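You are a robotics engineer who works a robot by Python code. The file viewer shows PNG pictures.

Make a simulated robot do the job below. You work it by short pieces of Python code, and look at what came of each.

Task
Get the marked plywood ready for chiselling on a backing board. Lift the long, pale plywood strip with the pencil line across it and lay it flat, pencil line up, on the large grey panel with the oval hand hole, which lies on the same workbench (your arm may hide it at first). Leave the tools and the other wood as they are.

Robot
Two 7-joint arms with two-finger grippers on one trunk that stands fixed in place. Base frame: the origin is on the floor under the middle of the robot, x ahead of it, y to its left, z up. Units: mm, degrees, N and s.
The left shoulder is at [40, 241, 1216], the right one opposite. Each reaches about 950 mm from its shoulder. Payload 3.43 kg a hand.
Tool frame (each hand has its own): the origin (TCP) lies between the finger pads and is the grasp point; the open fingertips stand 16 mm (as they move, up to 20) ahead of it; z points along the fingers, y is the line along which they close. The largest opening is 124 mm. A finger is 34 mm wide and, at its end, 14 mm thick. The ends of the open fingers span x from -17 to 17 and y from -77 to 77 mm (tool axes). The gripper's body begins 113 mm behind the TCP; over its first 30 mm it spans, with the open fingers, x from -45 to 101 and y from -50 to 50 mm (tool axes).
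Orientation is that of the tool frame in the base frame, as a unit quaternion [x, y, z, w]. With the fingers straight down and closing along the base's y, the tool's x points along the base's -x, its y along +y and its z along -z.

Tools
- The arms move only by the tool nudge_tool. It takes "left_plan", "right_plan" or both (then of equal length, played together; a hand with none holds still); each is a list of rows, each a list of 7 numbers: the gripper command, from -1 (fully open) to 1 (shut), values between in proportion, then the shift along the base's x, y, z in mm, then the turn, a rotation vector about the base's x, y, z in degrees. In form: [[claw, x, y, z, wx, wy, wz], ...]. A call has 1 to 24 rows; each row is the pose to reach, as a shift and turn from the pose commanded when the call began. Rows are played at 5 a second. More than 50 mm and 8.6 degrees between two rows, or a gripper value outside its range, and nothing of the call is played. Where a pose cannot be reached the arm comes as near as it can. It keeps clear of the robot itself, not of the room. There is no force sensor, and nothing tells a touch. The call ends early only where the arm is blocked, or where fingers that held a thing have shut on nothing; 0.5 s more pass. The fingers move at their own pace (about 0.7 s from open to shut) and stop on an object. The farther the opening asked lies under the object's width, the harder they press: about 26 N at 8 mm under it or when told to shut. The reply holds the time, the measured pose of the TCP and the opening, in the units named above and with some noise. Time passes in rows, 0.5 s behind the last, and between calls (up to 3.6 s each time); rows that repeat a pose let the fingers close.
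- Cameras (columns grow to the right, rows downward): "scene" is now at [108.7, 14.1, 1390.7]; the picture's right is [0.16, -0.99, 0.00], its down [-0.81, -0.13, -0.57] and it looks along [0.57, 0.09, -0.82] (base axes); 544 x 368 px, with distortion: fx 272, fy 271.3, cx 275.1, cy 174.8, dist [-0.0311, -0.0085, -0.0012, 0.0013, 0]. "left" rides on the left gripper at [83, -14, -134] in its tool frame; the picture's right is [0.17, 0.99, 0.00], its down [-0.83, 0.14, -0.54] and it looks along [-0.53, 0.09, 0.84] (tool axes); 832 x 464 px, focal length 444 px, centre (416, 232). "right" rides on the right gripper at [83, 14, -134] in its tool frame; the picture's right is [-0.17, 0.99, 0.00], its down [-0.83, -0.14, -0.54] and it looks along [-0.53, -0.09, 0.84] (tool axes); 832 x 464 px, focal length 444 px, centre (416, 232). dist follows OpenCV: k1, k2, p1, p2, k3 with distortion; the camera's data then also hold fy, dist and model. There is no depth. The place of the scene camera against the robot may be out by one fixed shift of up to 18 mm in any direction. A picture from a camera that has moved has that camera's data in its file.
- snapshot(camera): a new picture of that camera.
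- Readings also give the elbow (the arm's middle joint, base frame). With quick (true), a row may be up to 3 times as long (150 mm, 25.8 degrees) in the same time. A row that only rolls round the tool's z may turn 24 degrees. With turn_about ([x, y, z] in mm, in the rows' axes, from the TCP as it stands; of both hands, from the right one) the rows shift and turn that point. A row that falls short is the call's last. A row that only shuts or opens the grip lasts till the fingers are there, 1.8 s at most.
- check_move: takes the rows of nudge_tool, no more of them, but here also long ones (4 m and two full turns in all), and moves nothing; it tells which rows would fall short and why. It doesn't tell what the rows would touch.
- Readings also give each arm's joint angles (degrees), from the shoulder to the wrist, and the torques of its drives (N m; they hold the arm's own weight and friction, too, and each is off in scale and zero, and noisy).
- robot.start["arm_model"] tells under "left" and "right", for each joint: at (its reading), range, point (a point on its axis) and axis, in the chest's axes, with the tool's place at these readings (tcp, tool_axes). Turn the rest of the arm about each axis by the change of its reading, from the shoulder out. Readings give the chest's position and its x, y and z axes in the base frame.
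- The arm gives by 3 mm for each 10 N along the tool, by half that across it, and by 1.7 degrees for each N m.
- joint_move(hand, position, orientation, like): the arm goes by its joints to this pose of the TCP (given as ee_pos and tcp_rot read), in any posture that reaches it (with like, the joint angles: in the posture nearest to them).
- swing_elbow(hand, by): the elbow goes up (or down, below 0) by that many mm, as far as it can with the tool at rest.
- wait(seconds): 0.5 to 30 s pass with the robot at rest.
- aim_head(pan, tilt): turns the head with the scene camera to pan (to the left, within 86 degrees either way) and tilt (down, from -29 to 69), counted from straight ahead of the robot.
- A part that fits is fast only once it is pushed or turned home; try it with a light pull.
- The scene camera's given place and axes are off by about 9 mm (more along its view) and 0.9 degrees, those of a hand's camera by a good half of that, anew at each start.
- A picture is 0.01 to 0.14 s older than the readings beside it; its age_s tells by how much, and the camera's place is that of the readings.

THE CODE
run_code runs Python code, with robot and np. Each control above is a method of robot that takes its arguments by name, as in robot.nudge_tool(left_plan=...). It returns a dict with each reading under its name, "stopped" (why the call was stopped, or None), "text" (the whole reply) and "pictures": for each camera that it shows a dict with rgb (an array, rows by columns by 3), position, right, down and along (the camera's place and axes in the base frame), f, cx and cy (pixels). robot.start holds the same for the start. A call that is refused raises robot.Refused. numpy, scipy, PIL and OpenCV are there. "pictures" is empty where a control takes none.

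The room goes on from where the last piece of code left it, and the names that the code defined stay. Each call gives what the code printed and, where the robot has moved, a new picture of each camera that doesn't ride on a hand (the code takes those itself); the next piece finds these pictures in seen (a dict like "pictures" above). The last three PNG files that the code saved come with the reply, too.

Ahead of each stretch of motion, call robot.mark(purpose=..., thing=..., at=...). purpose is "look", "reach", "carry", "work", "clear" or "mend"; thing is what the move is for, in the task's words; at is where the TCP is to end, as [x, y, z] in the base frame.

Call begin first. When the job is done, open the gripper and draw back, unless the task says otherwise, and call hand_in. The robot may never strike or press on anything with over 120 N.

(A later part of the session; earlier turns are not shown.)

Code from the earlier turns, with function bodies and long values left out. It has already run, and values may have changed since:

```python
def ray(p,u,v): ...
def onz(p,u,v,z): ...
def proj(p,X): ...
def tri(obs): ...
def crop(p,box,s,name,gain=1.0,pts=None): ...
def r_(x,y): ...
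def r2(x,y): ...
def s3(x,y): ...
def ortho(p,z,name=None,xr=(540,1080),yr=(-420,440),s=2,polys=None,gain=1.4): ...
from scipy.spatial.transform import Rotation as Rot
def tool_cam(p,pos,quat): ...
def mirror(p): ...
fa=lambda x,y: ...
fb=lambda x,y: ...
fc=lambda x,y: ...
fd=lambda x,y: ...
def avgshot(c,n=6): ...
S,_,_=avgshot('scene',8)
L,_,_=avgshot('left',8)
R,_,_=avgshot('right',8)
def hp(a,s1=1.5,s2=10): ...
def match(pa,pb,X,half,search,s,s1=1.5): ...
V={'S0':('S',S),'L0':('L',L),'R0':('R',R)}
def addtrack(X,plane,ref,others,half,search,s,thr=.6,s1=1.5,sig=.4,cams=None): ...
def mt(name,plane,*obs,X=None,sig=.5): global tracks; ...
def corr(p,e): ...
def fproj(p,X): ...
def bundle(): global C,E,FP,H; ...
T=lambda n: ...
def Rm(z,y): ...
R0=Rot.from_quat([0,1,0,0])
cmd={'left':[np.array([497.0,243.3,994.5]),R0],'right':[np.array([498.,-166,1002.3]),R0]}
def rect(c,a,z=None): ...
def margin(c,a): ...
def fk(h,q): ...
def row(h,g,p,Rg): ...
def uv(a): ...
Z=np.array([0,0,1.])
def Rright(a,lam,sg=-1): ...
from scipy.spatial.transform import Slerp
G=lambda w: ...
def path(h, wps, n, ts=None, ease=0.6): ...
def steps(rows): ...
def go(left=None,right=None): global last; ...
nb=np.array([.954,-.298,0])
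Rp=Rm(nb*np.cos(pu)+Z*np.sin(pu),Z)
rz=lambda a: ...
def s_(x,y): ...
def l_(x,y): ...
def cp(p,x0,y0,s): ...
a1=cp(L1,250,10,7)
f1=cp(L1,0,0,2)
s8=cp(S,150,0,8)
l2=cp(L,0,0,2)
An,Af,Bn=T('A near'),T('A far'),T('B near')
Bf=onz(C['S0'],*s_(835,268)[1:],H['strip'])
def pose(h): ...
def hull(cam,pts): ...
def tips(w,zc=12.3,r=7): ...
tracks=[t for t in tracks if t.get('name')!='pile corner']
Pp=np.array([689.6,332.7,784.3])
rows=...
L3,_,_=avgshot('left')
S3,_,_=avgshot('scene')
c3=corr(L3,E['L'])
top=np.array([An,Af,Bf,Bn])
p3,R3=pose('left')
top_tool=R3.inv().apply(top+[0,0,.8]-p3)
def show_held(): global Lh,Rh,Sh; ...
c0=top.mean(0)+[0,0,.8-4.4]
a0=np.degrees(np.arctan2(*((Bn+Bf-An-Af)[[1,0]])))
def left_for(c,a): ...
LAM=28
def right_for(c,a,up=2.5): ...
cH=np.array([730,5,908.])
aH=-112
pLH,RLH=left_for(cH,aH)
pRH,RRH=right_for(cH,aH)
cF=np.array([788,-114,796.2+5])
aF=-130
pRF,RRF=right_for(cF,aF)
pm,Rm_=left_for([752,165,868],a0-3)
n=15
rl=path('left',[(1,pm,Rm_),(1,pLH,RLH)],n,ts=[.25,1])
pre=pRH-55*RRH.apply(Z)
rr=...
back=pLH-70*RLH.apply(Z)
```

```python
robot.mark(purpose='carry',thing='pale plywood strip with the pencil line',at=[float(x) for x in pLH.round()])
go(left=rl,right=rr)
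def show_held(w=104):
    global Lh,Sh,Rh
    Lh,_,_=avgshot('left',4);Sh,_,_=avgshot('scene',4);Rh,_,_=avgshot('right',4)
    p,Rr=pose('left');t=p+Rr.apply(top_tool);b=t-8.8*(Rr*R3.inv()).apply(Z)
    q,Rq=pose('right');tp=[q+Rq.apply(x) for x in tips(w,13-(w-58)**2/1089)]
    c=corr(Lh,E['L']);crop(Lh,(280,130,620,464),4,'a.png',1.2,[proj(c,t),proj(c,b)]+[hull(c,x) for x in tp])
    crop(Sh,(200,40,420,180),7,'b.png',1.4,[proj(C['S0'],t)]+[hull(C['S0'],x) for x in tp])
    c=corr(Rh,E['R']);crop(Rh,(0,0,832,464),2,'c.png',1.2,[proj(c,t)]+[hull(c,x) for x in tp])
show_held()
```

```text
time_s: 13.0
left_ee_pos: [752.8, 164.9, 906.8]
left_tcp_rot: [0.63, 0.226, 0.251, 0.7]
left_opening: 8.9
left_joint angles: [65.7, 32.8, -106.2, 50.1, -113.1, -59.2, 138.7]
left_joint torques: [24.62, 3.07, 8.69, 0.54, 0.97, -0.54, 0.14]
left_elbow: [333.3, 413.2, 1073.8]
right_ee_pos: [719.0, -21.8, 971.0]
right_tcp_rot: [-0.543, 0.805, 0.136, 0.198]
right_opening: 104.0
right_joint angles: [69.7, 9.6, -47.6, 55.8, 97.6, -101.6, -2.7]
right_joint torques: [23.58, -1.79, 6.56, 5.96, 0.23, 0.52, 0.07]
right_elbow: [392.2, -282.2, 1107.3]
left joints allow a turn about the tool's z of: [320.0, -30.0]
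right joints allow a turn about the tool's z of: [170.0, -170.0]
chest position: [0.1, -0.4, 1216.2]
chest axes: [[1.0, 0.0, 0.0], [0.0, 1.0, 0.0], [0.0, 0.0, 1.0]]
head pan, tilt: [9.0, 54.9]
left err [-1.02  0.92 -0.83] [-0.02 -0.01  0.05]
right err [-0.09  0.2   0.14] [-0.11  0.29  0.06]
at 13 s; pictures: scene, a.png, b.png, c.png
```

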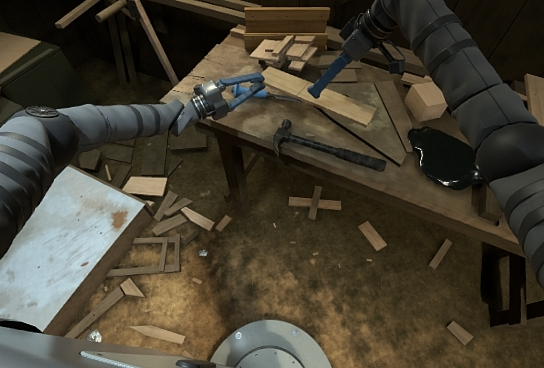

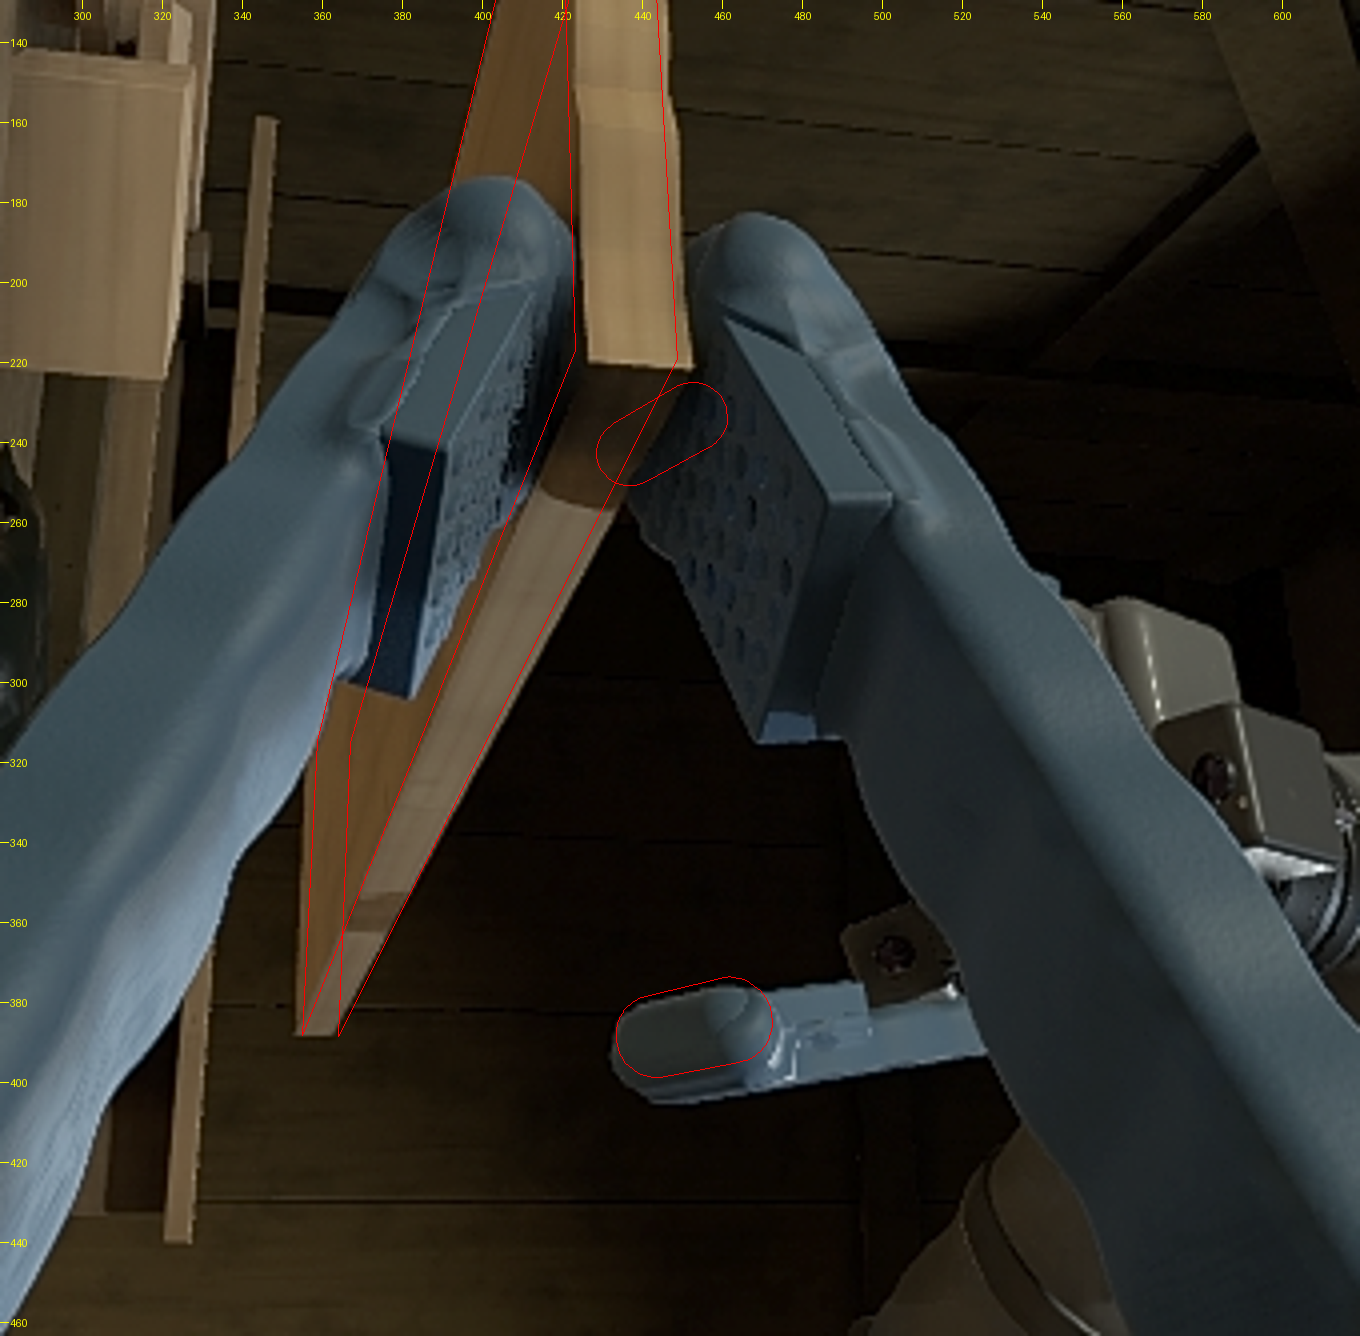

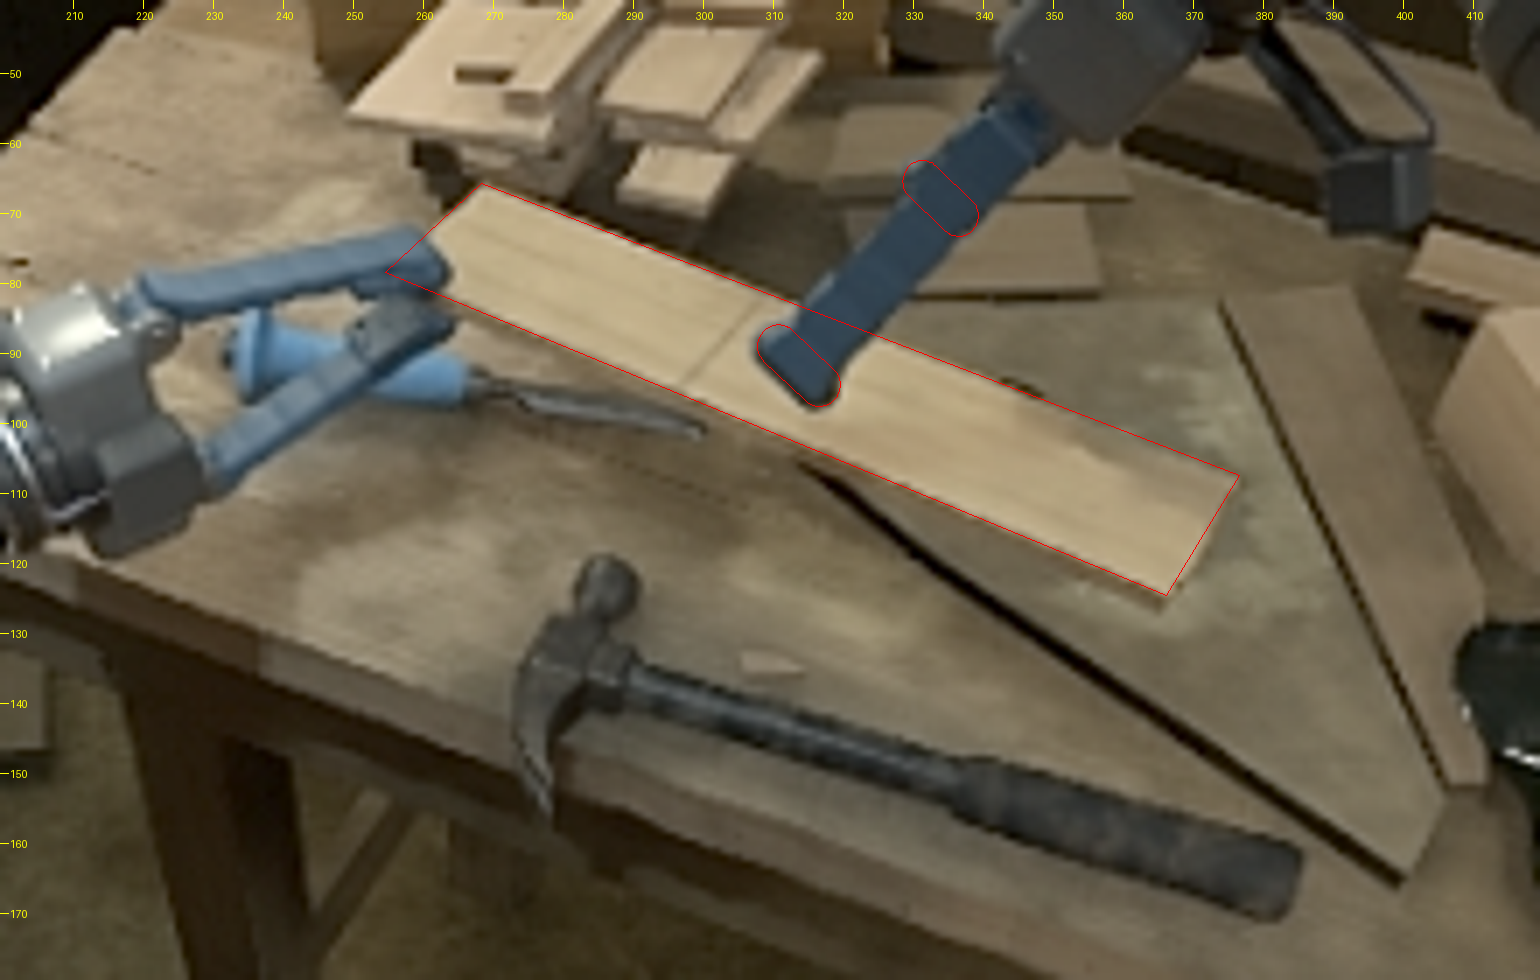

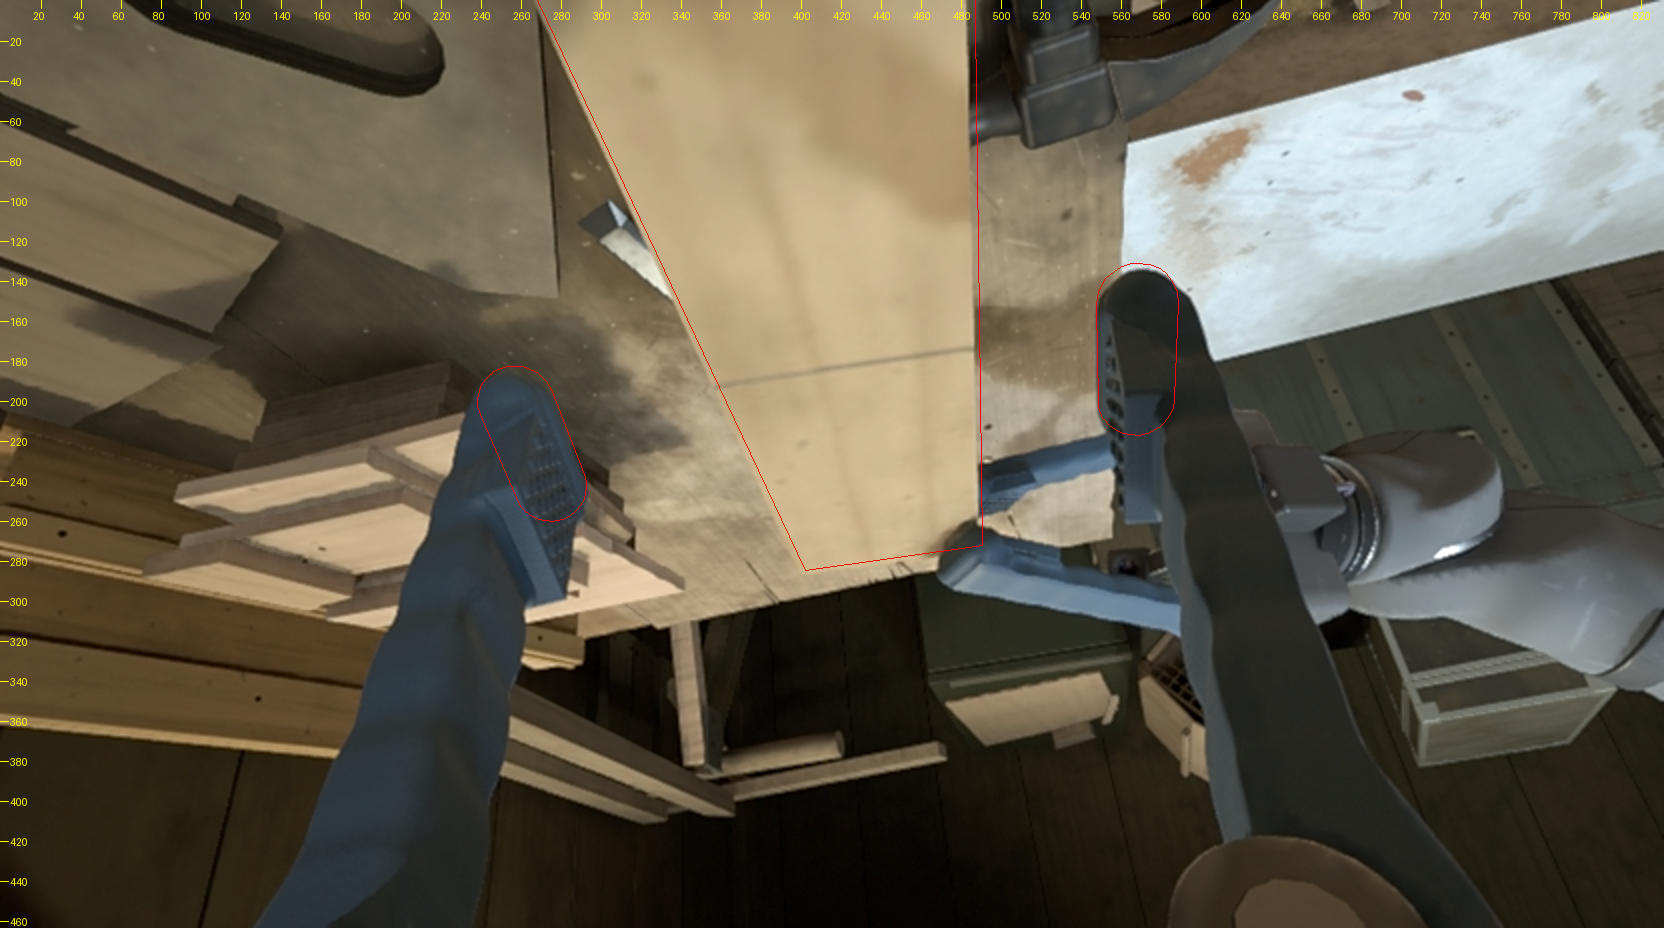

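```python
R4=Rh
p,Rr=pose('left');t=p+Rr.apply(top_tool);print(t)
u,v=uv(aH)
cN=t.mean(0)-Z*(4.4+.4)+v*1.0
pRH,RRH=right_for(cN,aH);print(cN,pRH)
p0=cmd['right'][0]
rows=[row('right',G(w),p0+(pRH-p0)*f,RRH) for f,w in[(.15,100),(.42,96),(.72,92),(.92,88),(1,88)]]+[row('right',1,pRH,RRH)]
robot.mark(purpose='reach',thing='pale plywood strip with the pencil line',at=[float(x) for x in pRH.round()])
go(right=rows)
show_held(last['right_opening'])
```

```text
[[ 757.61  174.01  911.77]
 [ 825.45  147.48  911.4 ]
 [ 701.3  -163.2   909.6 ]
 [ 632.09 -134.8   909.71]]
[730.04   5.5  905.82] [728.8    2.44 920.12]
time_s: 15.6
left_ee_pos: [752.9, 164.7, 907.2]
left_tcp_rot: [0.629, 0.227, 0.251, 0.7]
left_opening: 8.9
left_joint angles: [65.7, 32.8, -106.2, 50.3, -113.1, -59.1, 138.6]
left_joint torques: [24.94, 3.47, 8.11, 0.93, 0.94, -0.52, 0.18]
left_elbow: [332.4, 412.9, 1076.8]
right_ee_pos: [727.8, 1.9, 919.3]
right_tcp_rot: [-0.544, 0.803, 0.135, 0.201]
right_opening: 73.4
right_joint angles: [67.7, 4.9, -48.2, 47.6, 91.6, -93.7, -10.4]
right_joint torques: [24.04, -3.06, 6.09, 6.09, 0.3, 0.42, 0.1]
right_elbow: [388.5, -248.7, 1092.9]
right joints allow a turn about the tool's z of: [180.0, -160.0]
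chest position: [0.2, -0.4, 1216.2]
chest axes: [[1.0, 0.0, -0.0001], [0.0, 1.0, 0.0], [0.0001, 0.0, 1.0]]
head pan, tilt: [9.0, 54.9]
left err [-0.92  0.72 -0.43] [-0.13  0.05  0.15]
right err [-1.   -0.54 -0.82] [-0.01 -0.11  0.21]
at 16 s; pictures: scene, a.png, b.png, c.png
```

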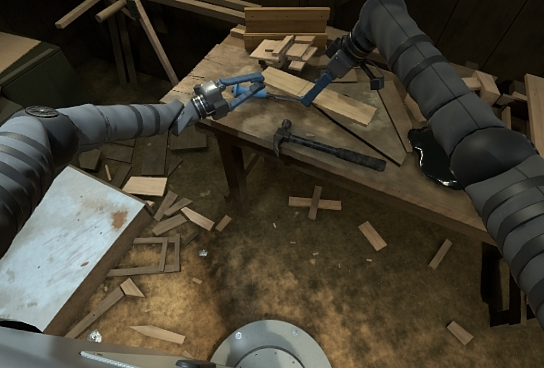

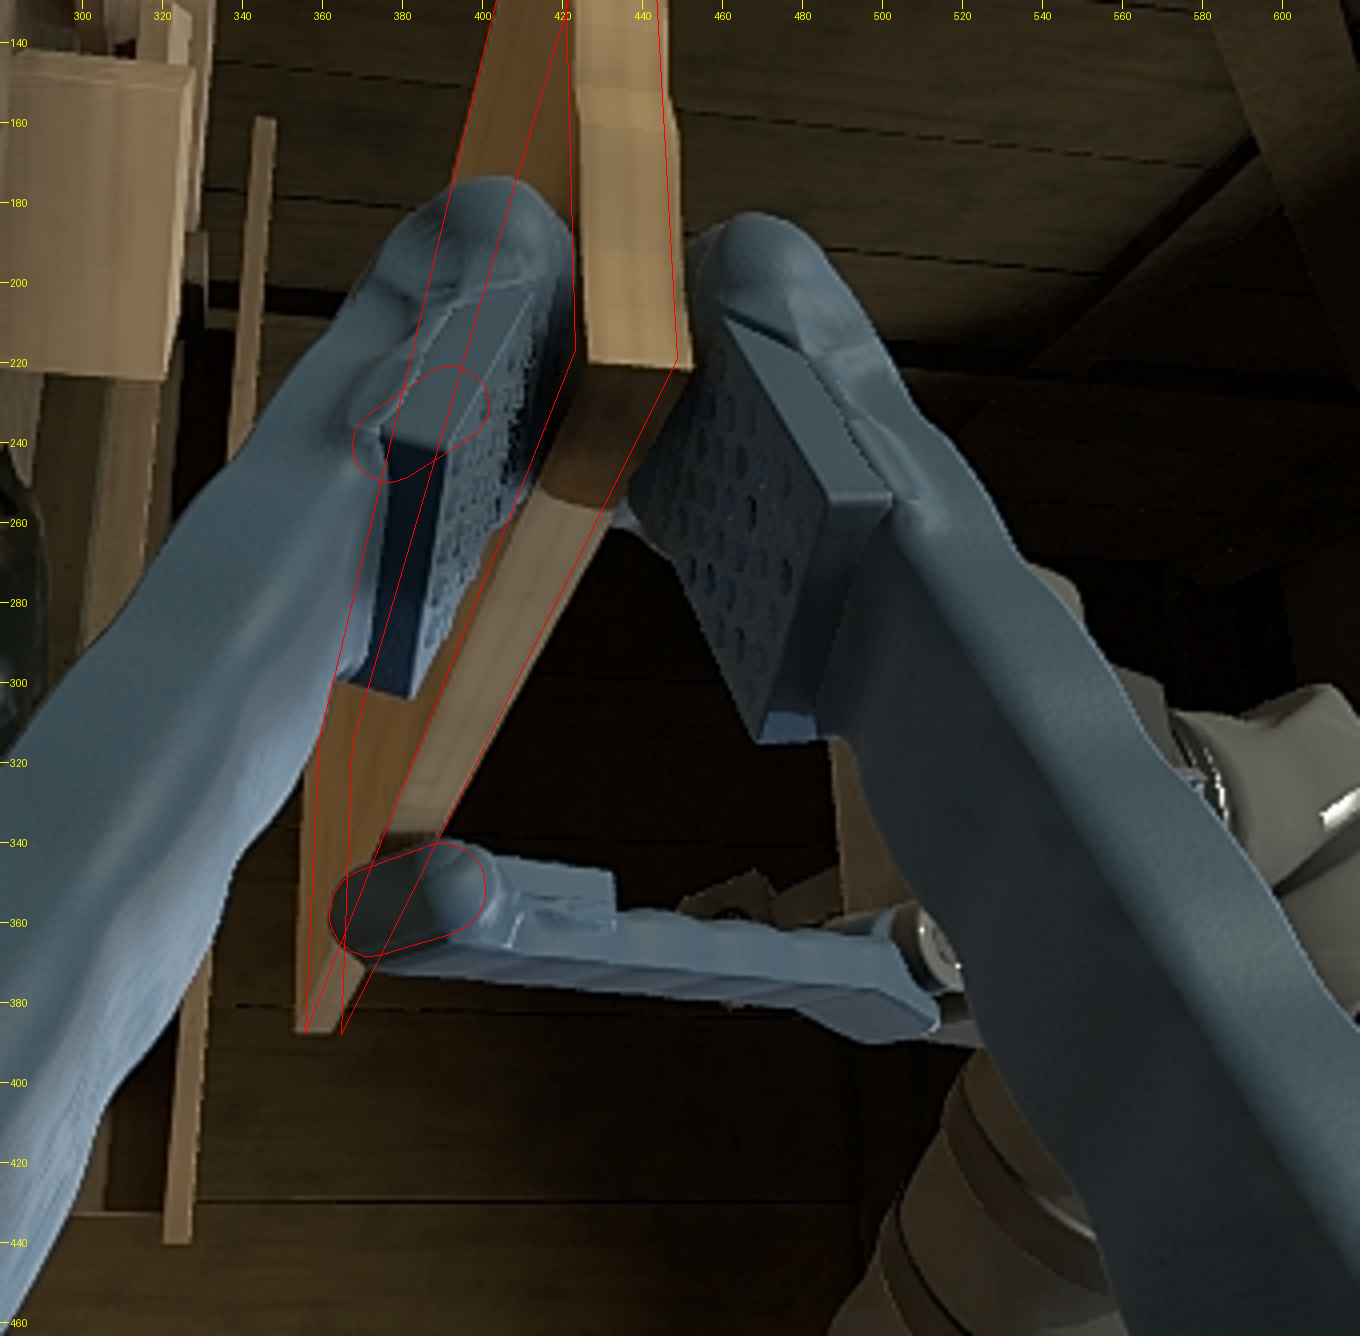

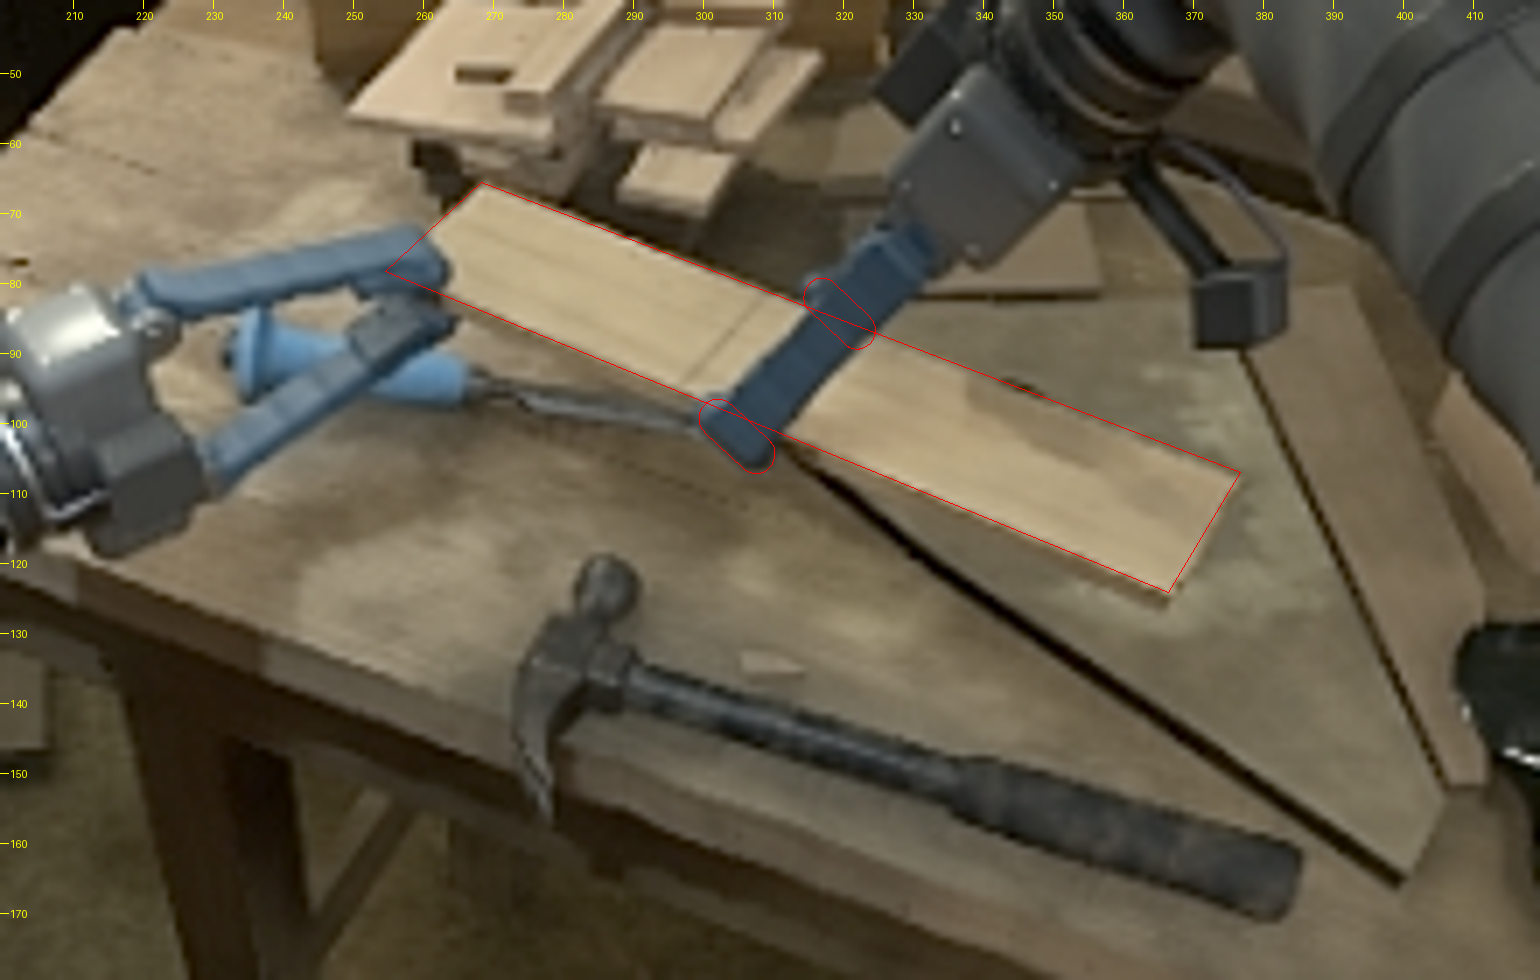

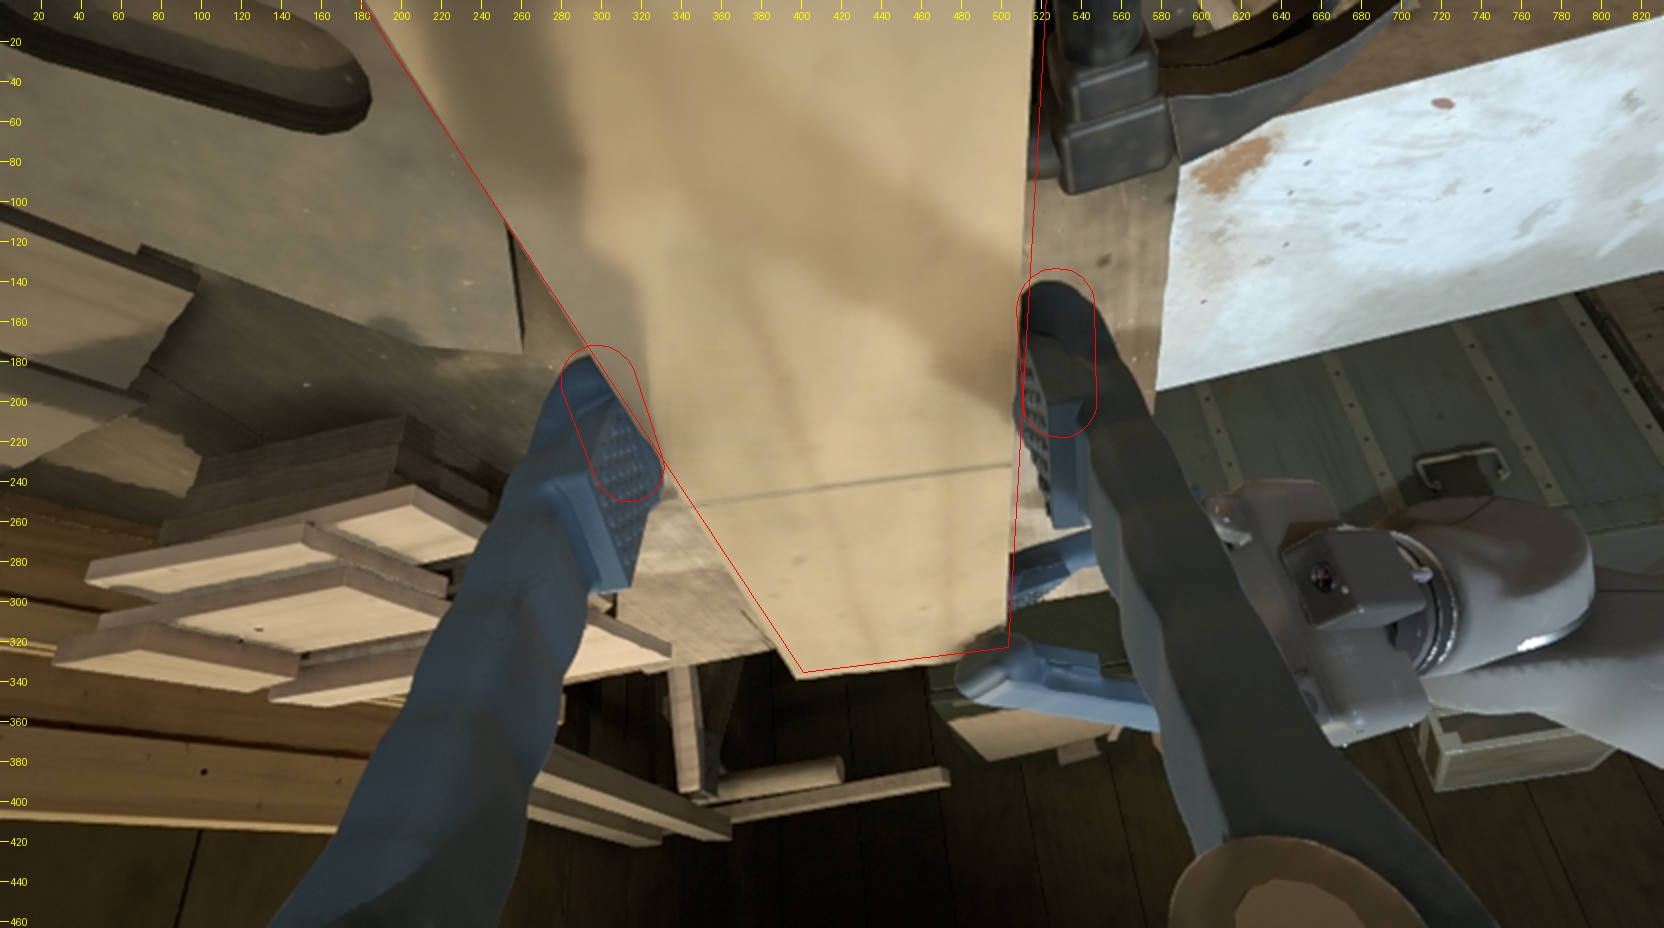

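```python
R5=Rh;V['R4']=('R',R4);V['R5']=('R',R5)
q5,Rq5=pose('right');p,Rr=pose('left');t5=p+Rr.apply(top_tool)+v*.7-Z*.3
topR=Rq5.inv().apply(t5-q5)
r4=cp(R4,0,0,2);r5=cp(R5,0,0,2);r_=cp(R,300,180,3);l5=cp(L,0,230,5)
mt('pan left','panel',s8(1174,729),r4(557,297),r5(522,353))
mt('pan step','panel',r4(233,204),r5(138,254),r_(812,710),l5(703,937),sig=.7)
mt('knot','bench',l_(706,70),r_(1460,113),r4(1066,214),r5(1104,261),sig=.7)
mt('screw1','free',s8(820,132),f1(933,98),r4(258,699));mt('screw2','free',s8(820,304),a1(1284,380),r4(318,562),r5(259,629)) if False else None
mt('screw1','free',s8(820,132),f1(933,98))
mt('screw3','free',s8(1097,131),a1(1302,757),r4(258,699),r5(204,772))
mt('white','free',cp(S,0,0,3)(436,612),l2(1283,255),r4(1127,143),r5(1179,164),sig=.8)
bundle()
pc=np.array([T('pan left'),onz(C['R5'],*r5(400,345)[1:],H['panel']),T('pan step'),T('pan farR'),onz(C['R0'],*r_(86,268)[1:],H['panel']),T('pan near'),onz(C['R0'],*r_(720,402)[1:],H['panel'])]);print(pc)
panel=pc[:,:2].astype(np.float32);LEN,WID=334,73.6
best=[]
for a in np.arange(-133,-126,.5):
    b=max((margin((x,y),a),x,y,a) for x in range(778,800) for y in range(-130,-100));best.append(b)
print(sorted(best)[-5:])
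b=max(best)
ortho(C['R0'],H['panel'],'a.png',(580,1020),(-340,140),3,[panel,rect(b[1:3],b[3])])
ortho(C['S0'],H['panel'],'b.png',(580,1020),(-340,140),3,[panel,rect(b[1:3],b[3])])
```

```text
cost 68.63499827588343 345 204
{'S': array([ 4.65, -0.9 ,  6.25, -0.15,  0.14, -1.05,  0.3 ]), 'L': array([-3.1 , -3.12,  2.51,  0.28, -0.71,  0.34, -0.11]), 'R': array([ 1.53,  3.76, -3.6 ,  0.21, -0.16,  0.4 ,  0.09])}
{'bench': np.float64(779.8885183764918), 'strip': np.float64(788.6629963327322), 'panel': np.float64(790.5945388083502)} [0.66 0.7  1.15]
[[ 12.23  62.23   2.63]
 [ 12.28  55.35 -22.01]
 [-12.28  55.41 -22.05]
 [ 12.05  60.66 -23.03]]
B near [754.29  15.94 788.68] 0.25 [1.16 0.98 0.85]
line near [715.52 212.17 788.63] 0.33 [1.08 0.77 0.85]
line far [787.48 226.   788.67] 0.37 [1.27 0.84 0.85]
pan near [ 620.32 -261.43  790.57] 0.39 [1.13 1.06 1.25]
pan farR [ 981.29 -199.82  790.63] 0.84 [2.13 1.38 1.19]
A far [761.56 358.16 788.59] 0.36 [1.1  0.81 0.68]
screw2 [1103.19  263.09  840.17] 0.1 [3.54 1.51 1.36]
bolt [735.2  324.87 678.64] 0.07 [1.68 1.01 1.24]
A near [690.17 343.21 788.75] 0.13 [0.8  0.77 0.58]
A near low [690.03 343.21 779.76] 0.31 [0.82 0.78 0.56]
bolt2 [727.61 302.64 727.09] 0.23 [1.81 1.54 0.81]
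pan left [889.14  63.1  790.59] 1.11 [1.29 1.23 1.23]
pan step [945.96 -41.58 789.89] 5.01 [1.78 1.03 1.38]
knot [687.85 159.24 779.91] 0.88 [0.79 0.76 0.75]
screw1 [1187.52  280.04  880.25] 0.07 [3.98 1.62 1.46]
screw3 [1215.34  147.91  879.86] 0.21 [2.73 1.39 1.39]
white [657.27 754.16 184.33] 14.28 [ 3.8   7.14 11.16]
[[ 889.14   63.1   790.59]
 [ 920.56   33.81  790.59]
 [ 945.96  -41.58  789.89]
 [ 981.29 -199.82  790.63]
 [ 664.38 -281.17  790.59]
 [ 620.32 -261.43  790.57]
 [ 760.63  -76.52  790.59]]
[(2.7403213262312183, 796, -116, np.float64(-131.5)), (2.874714047075459, 796, -115, np.float64(-131.0)), (3.2477192942332445, 795, -112, np.float64(-129.5)), (3.3065259457940863, 795, -114, np.float64(-130.5)), (3.808876133097602, 795, -112, np.float64(-130.0))]
at 16 s; pictures: a.png, b.png
```

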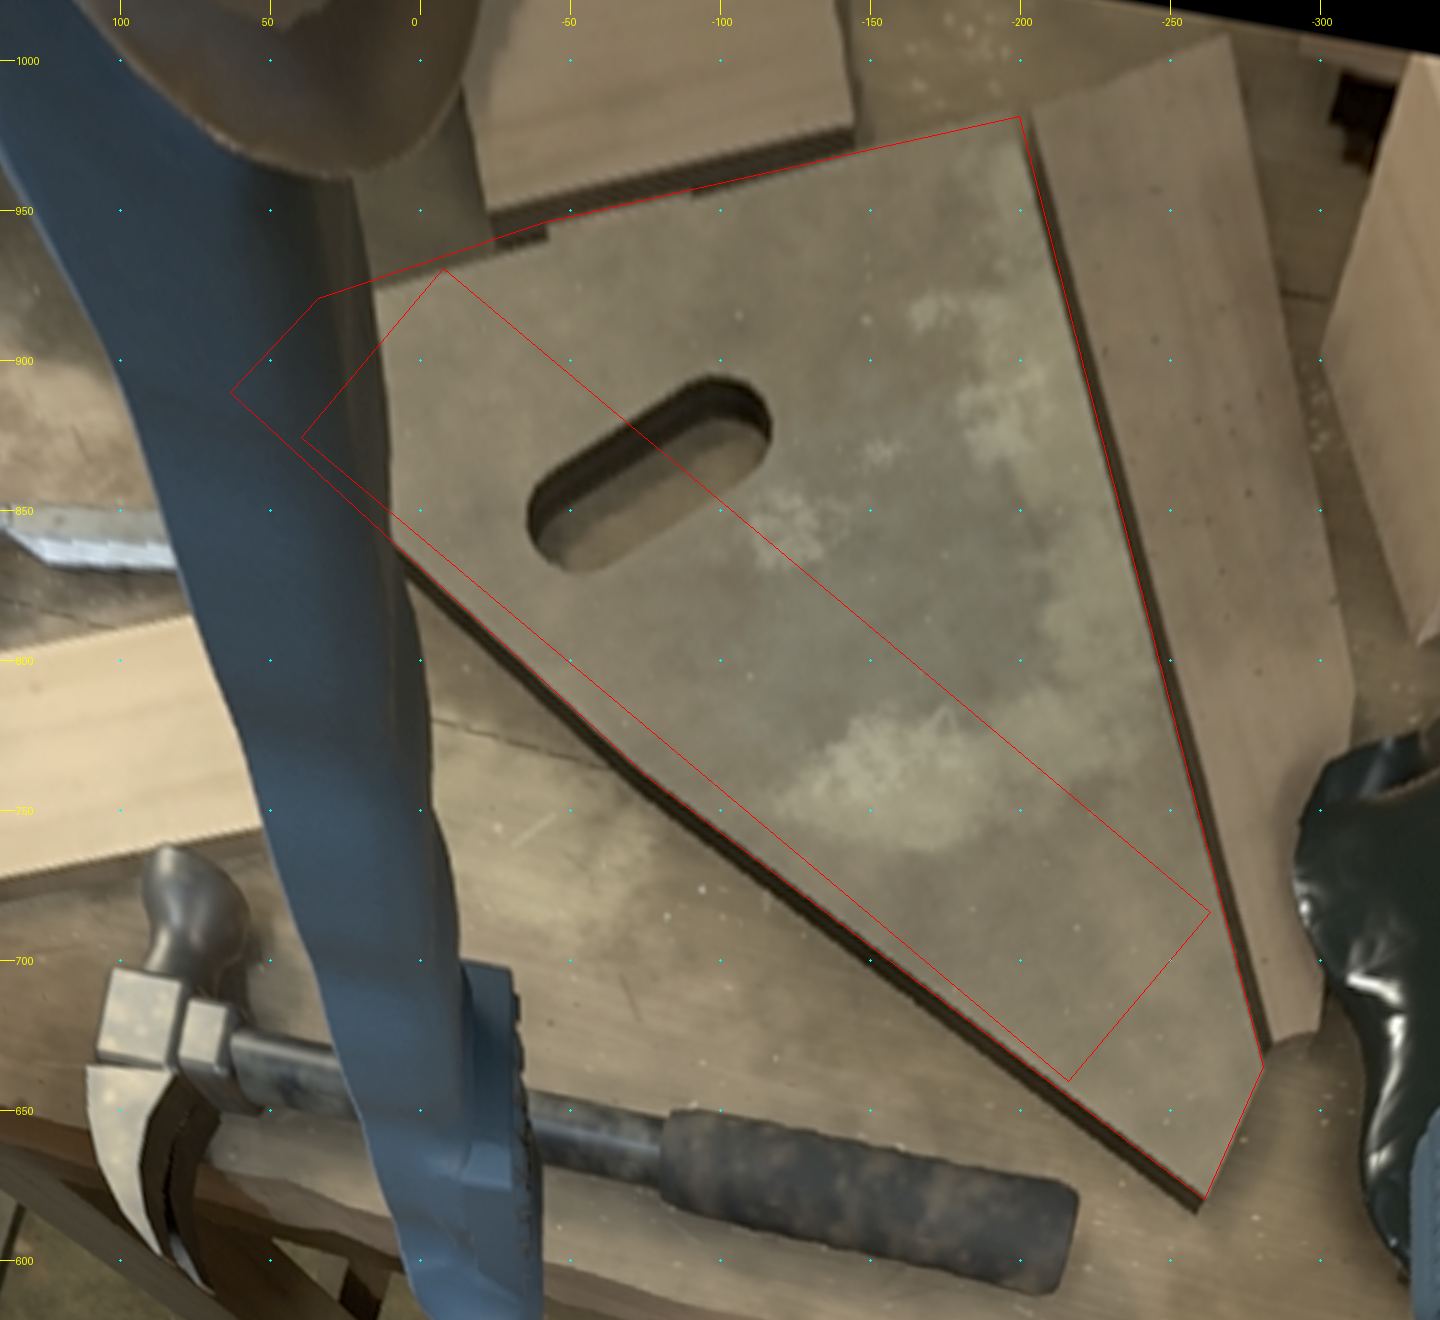

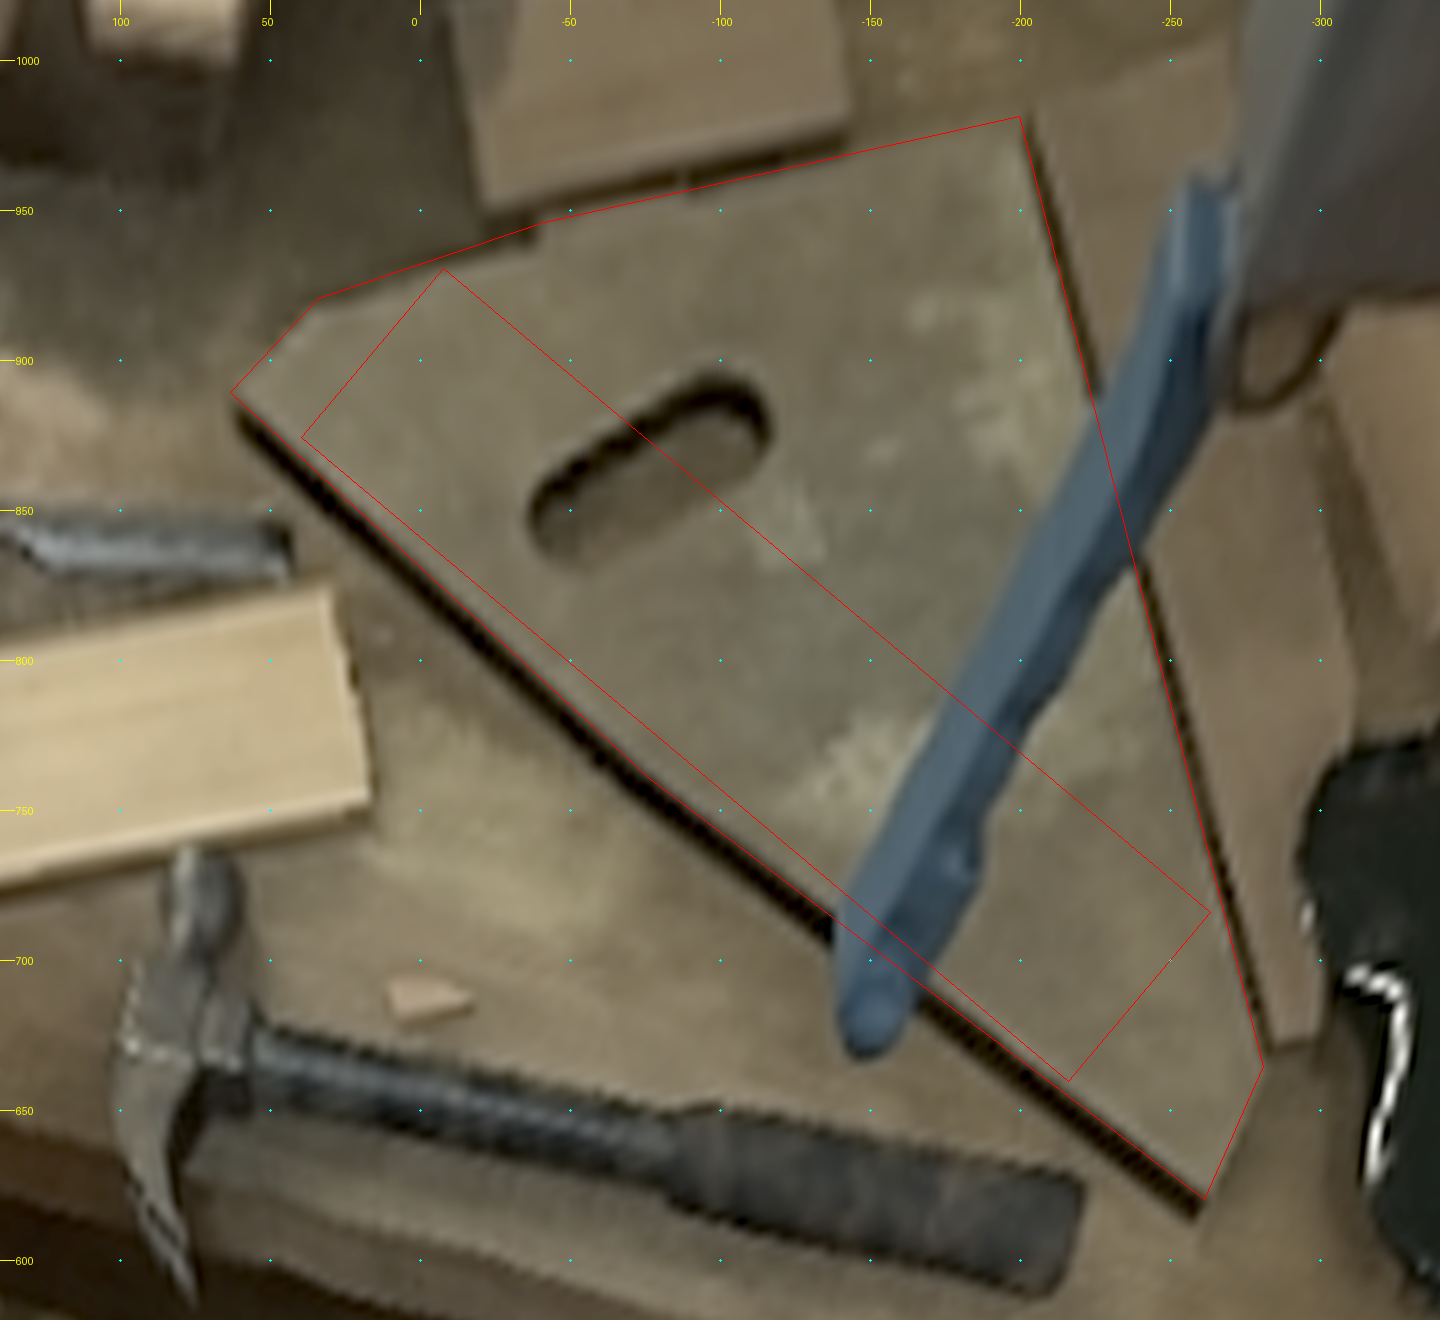

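```python
tracks=[t for t in tracks if t.get('name') not in('pan step','white')]
bundle()
print('pile',tri([(C['S0'],*s8(1208,551)[1:]),(C['R4'],*r4(370,463)[1:]),(C['R5'],*r5(302,545)[1:])]))
zl=RLH.apply(Z);zl[2]=0
back=pLH-105*zl+Z*8
robot.mark(purpose='clear',thing='pale plywood strip with the pencil line',at=[float(x) for x in back.round()])
rows=[row('left',G(45),pLH,RLH)]+[row('left',G(w),pLH+(back-pLH)*f,RLH) for f,w in[(.08,60),(.27,80),(.52,100),(.76,124),(.93,124),(1,124)]]
go(left=rows)
def show_r(box=(260,40,440,180)):
    global Lh,Sh,Rh
    Lh,_,_=avgshot('left',4);Sh,_,_=avgshot('scene',4);Rh,_,_=avgshot('right',4)
    w=last['right_opening'];q,Rq=pose('right');t=q+Rq.apply(topR);b=t-8.8*Z;print(t)
    tp=[q+Rq.apply(x) for x in tips(w,13-(w-58)**2/1089)]
    c=corr(Lh,E['L']);crop(Lh,(0,0,832,464),2,'a.png',1.2,[proj(c,t),proj(c,b)]+[hull(c,x) for x in tp])
    crop(Sh,box,8,'b.png',1.4,[proj(C['S0'],t)])
    c=corr(Rh,E['R']);crop(Rh,(0,0,832,464),2,'c.png',1.2,[proj(c,t)])
show_r((230,40,440,180))
```

```text
cost 21.874531356665184 328 198
{'S': array([ 5.07, -1.26,  5.55, -0.19,  0.11, -1.06,  0.32]), 'L': array([-3.04, -3.03,  2.24,  0.31, -0.73,  0.34, -0.11]), 'R': array([ 1.47,  3.9 , -3.84,  0.26, -0.15,  0.4 ,  0.07])}
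{'bench': np.float64(779.8797528652008), 'strip': np.float64(788.5666717075379), 'panel': np.float64(791.5069045568794)} [0.66 0.69 1.09]
[[ 12.24  62.34   2.65]
 [ 12.29  55.44 -22.06]
 [-12.29  55.49 -22.1 ]
 [ 12.08  60.74 -23.11]]
B near [754.17  15.95 788.58] 0.26 [1.22 0.99 0.84]
line near [715.41 212.28 788.53] 0.35 [1.12 0.77 0.85]
line far [787.36 226.11 788.57] 0.36 [1.33 0.84 0.85]
pan near [ 619.67 -261.15  791.48] 0.41 [1.12 1.05 1.2 ]
pan farR [ 979.92 -199.13  791.4 ] 0.79 [2.17 1.4  1.16]
A far [761.47 358.35 788.48] 0.34 [1.15 0.81 0.68]
screw2 [1103.24  263.36  839.85] 0.09 [3.56 1.53 1.35]
bolt [735.06 325.07 678.47] 0.09 [1.73 1.01 1.24]
A near [690.02 343.39 788.67] 0.13 [0.86 0.77 0.57]
A near low [689.88 343.39 779.69] 0.29 [0.88 0.78 0.56]
bolt2 [727.45 302.86 726.97] 0.26 [1.84 1.54 0.81]
pan left [888.01  62.12 791.43] 1.15 [1.28 1.22 1.18]
knot [687.55 159.27 779.89] 0.55 [0.8  0.76 0.76]
screw1 [1187.57  280.34  879.9 ] 0.06 [4.01 1.65 1.46]
screw3 [1215.76  148.04  879.37] 0.23 [2.79 1.42 1.38]
pile (array([987.3,  57.1, 832.2]), [20.4, 8.4, 12.1])
time_s: 18.1
left_ee_pos: [687.0, 244.9, 914.6]
left_tcp_rot: [0.631, 0.225, 0.248, 0.7]
left_opening: 123.6
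left_joint angles: [65.7, 48.2, -107.0, 65.6, -114.1, -61.6, 136.6]
left_joint torques: [20.52, 5.46, 8.26, 0.97, 0.46, -0.44, 0.09]
left_elbow: [277.4, 496.4, 1096.9]
right_ee_pos: [727.7, 1.8, 919.1]
right_tcp_rot: [-0.544, 0.803, 0.135, 0.201]
right_opening: 73.4
right_joint angles: [67.7, 5.0, -48.2, 47.7, 91.6, -93.7, -10.4]
right_joint torques: [25.38, -3.38, 6.1, 6.18, 0.41, 0.51, 0.09]
right_elbow: [388.5, -248.7, 1092.9]
left joints allow a turn about the tool's z of: [330.0, -30.0]
chest position: [0.2, -0.4, 1216.2]
chest axes: [[1.0, 0.0, -0.0001], [0.0, 1.0, 0.0], [0.0001, 0.0, 1.0]]
head pan, tilt: [9.0, 54.9]
left err [-0.52  0.24 -1.03] [ 0.01  0.16 -0.29]
right err [-1.1  -0.64 -1.02] [-0.01 -0.11  0.21]
[[ 758.25  173.46  911.65]
 [ 826.13  147.05  911.27]
 [ 702.52 -163.84  910.17]
 [ 633.25 -135.56  910.29]]
at 18 s; pictures: scene, a.png, b.png, c.png
```

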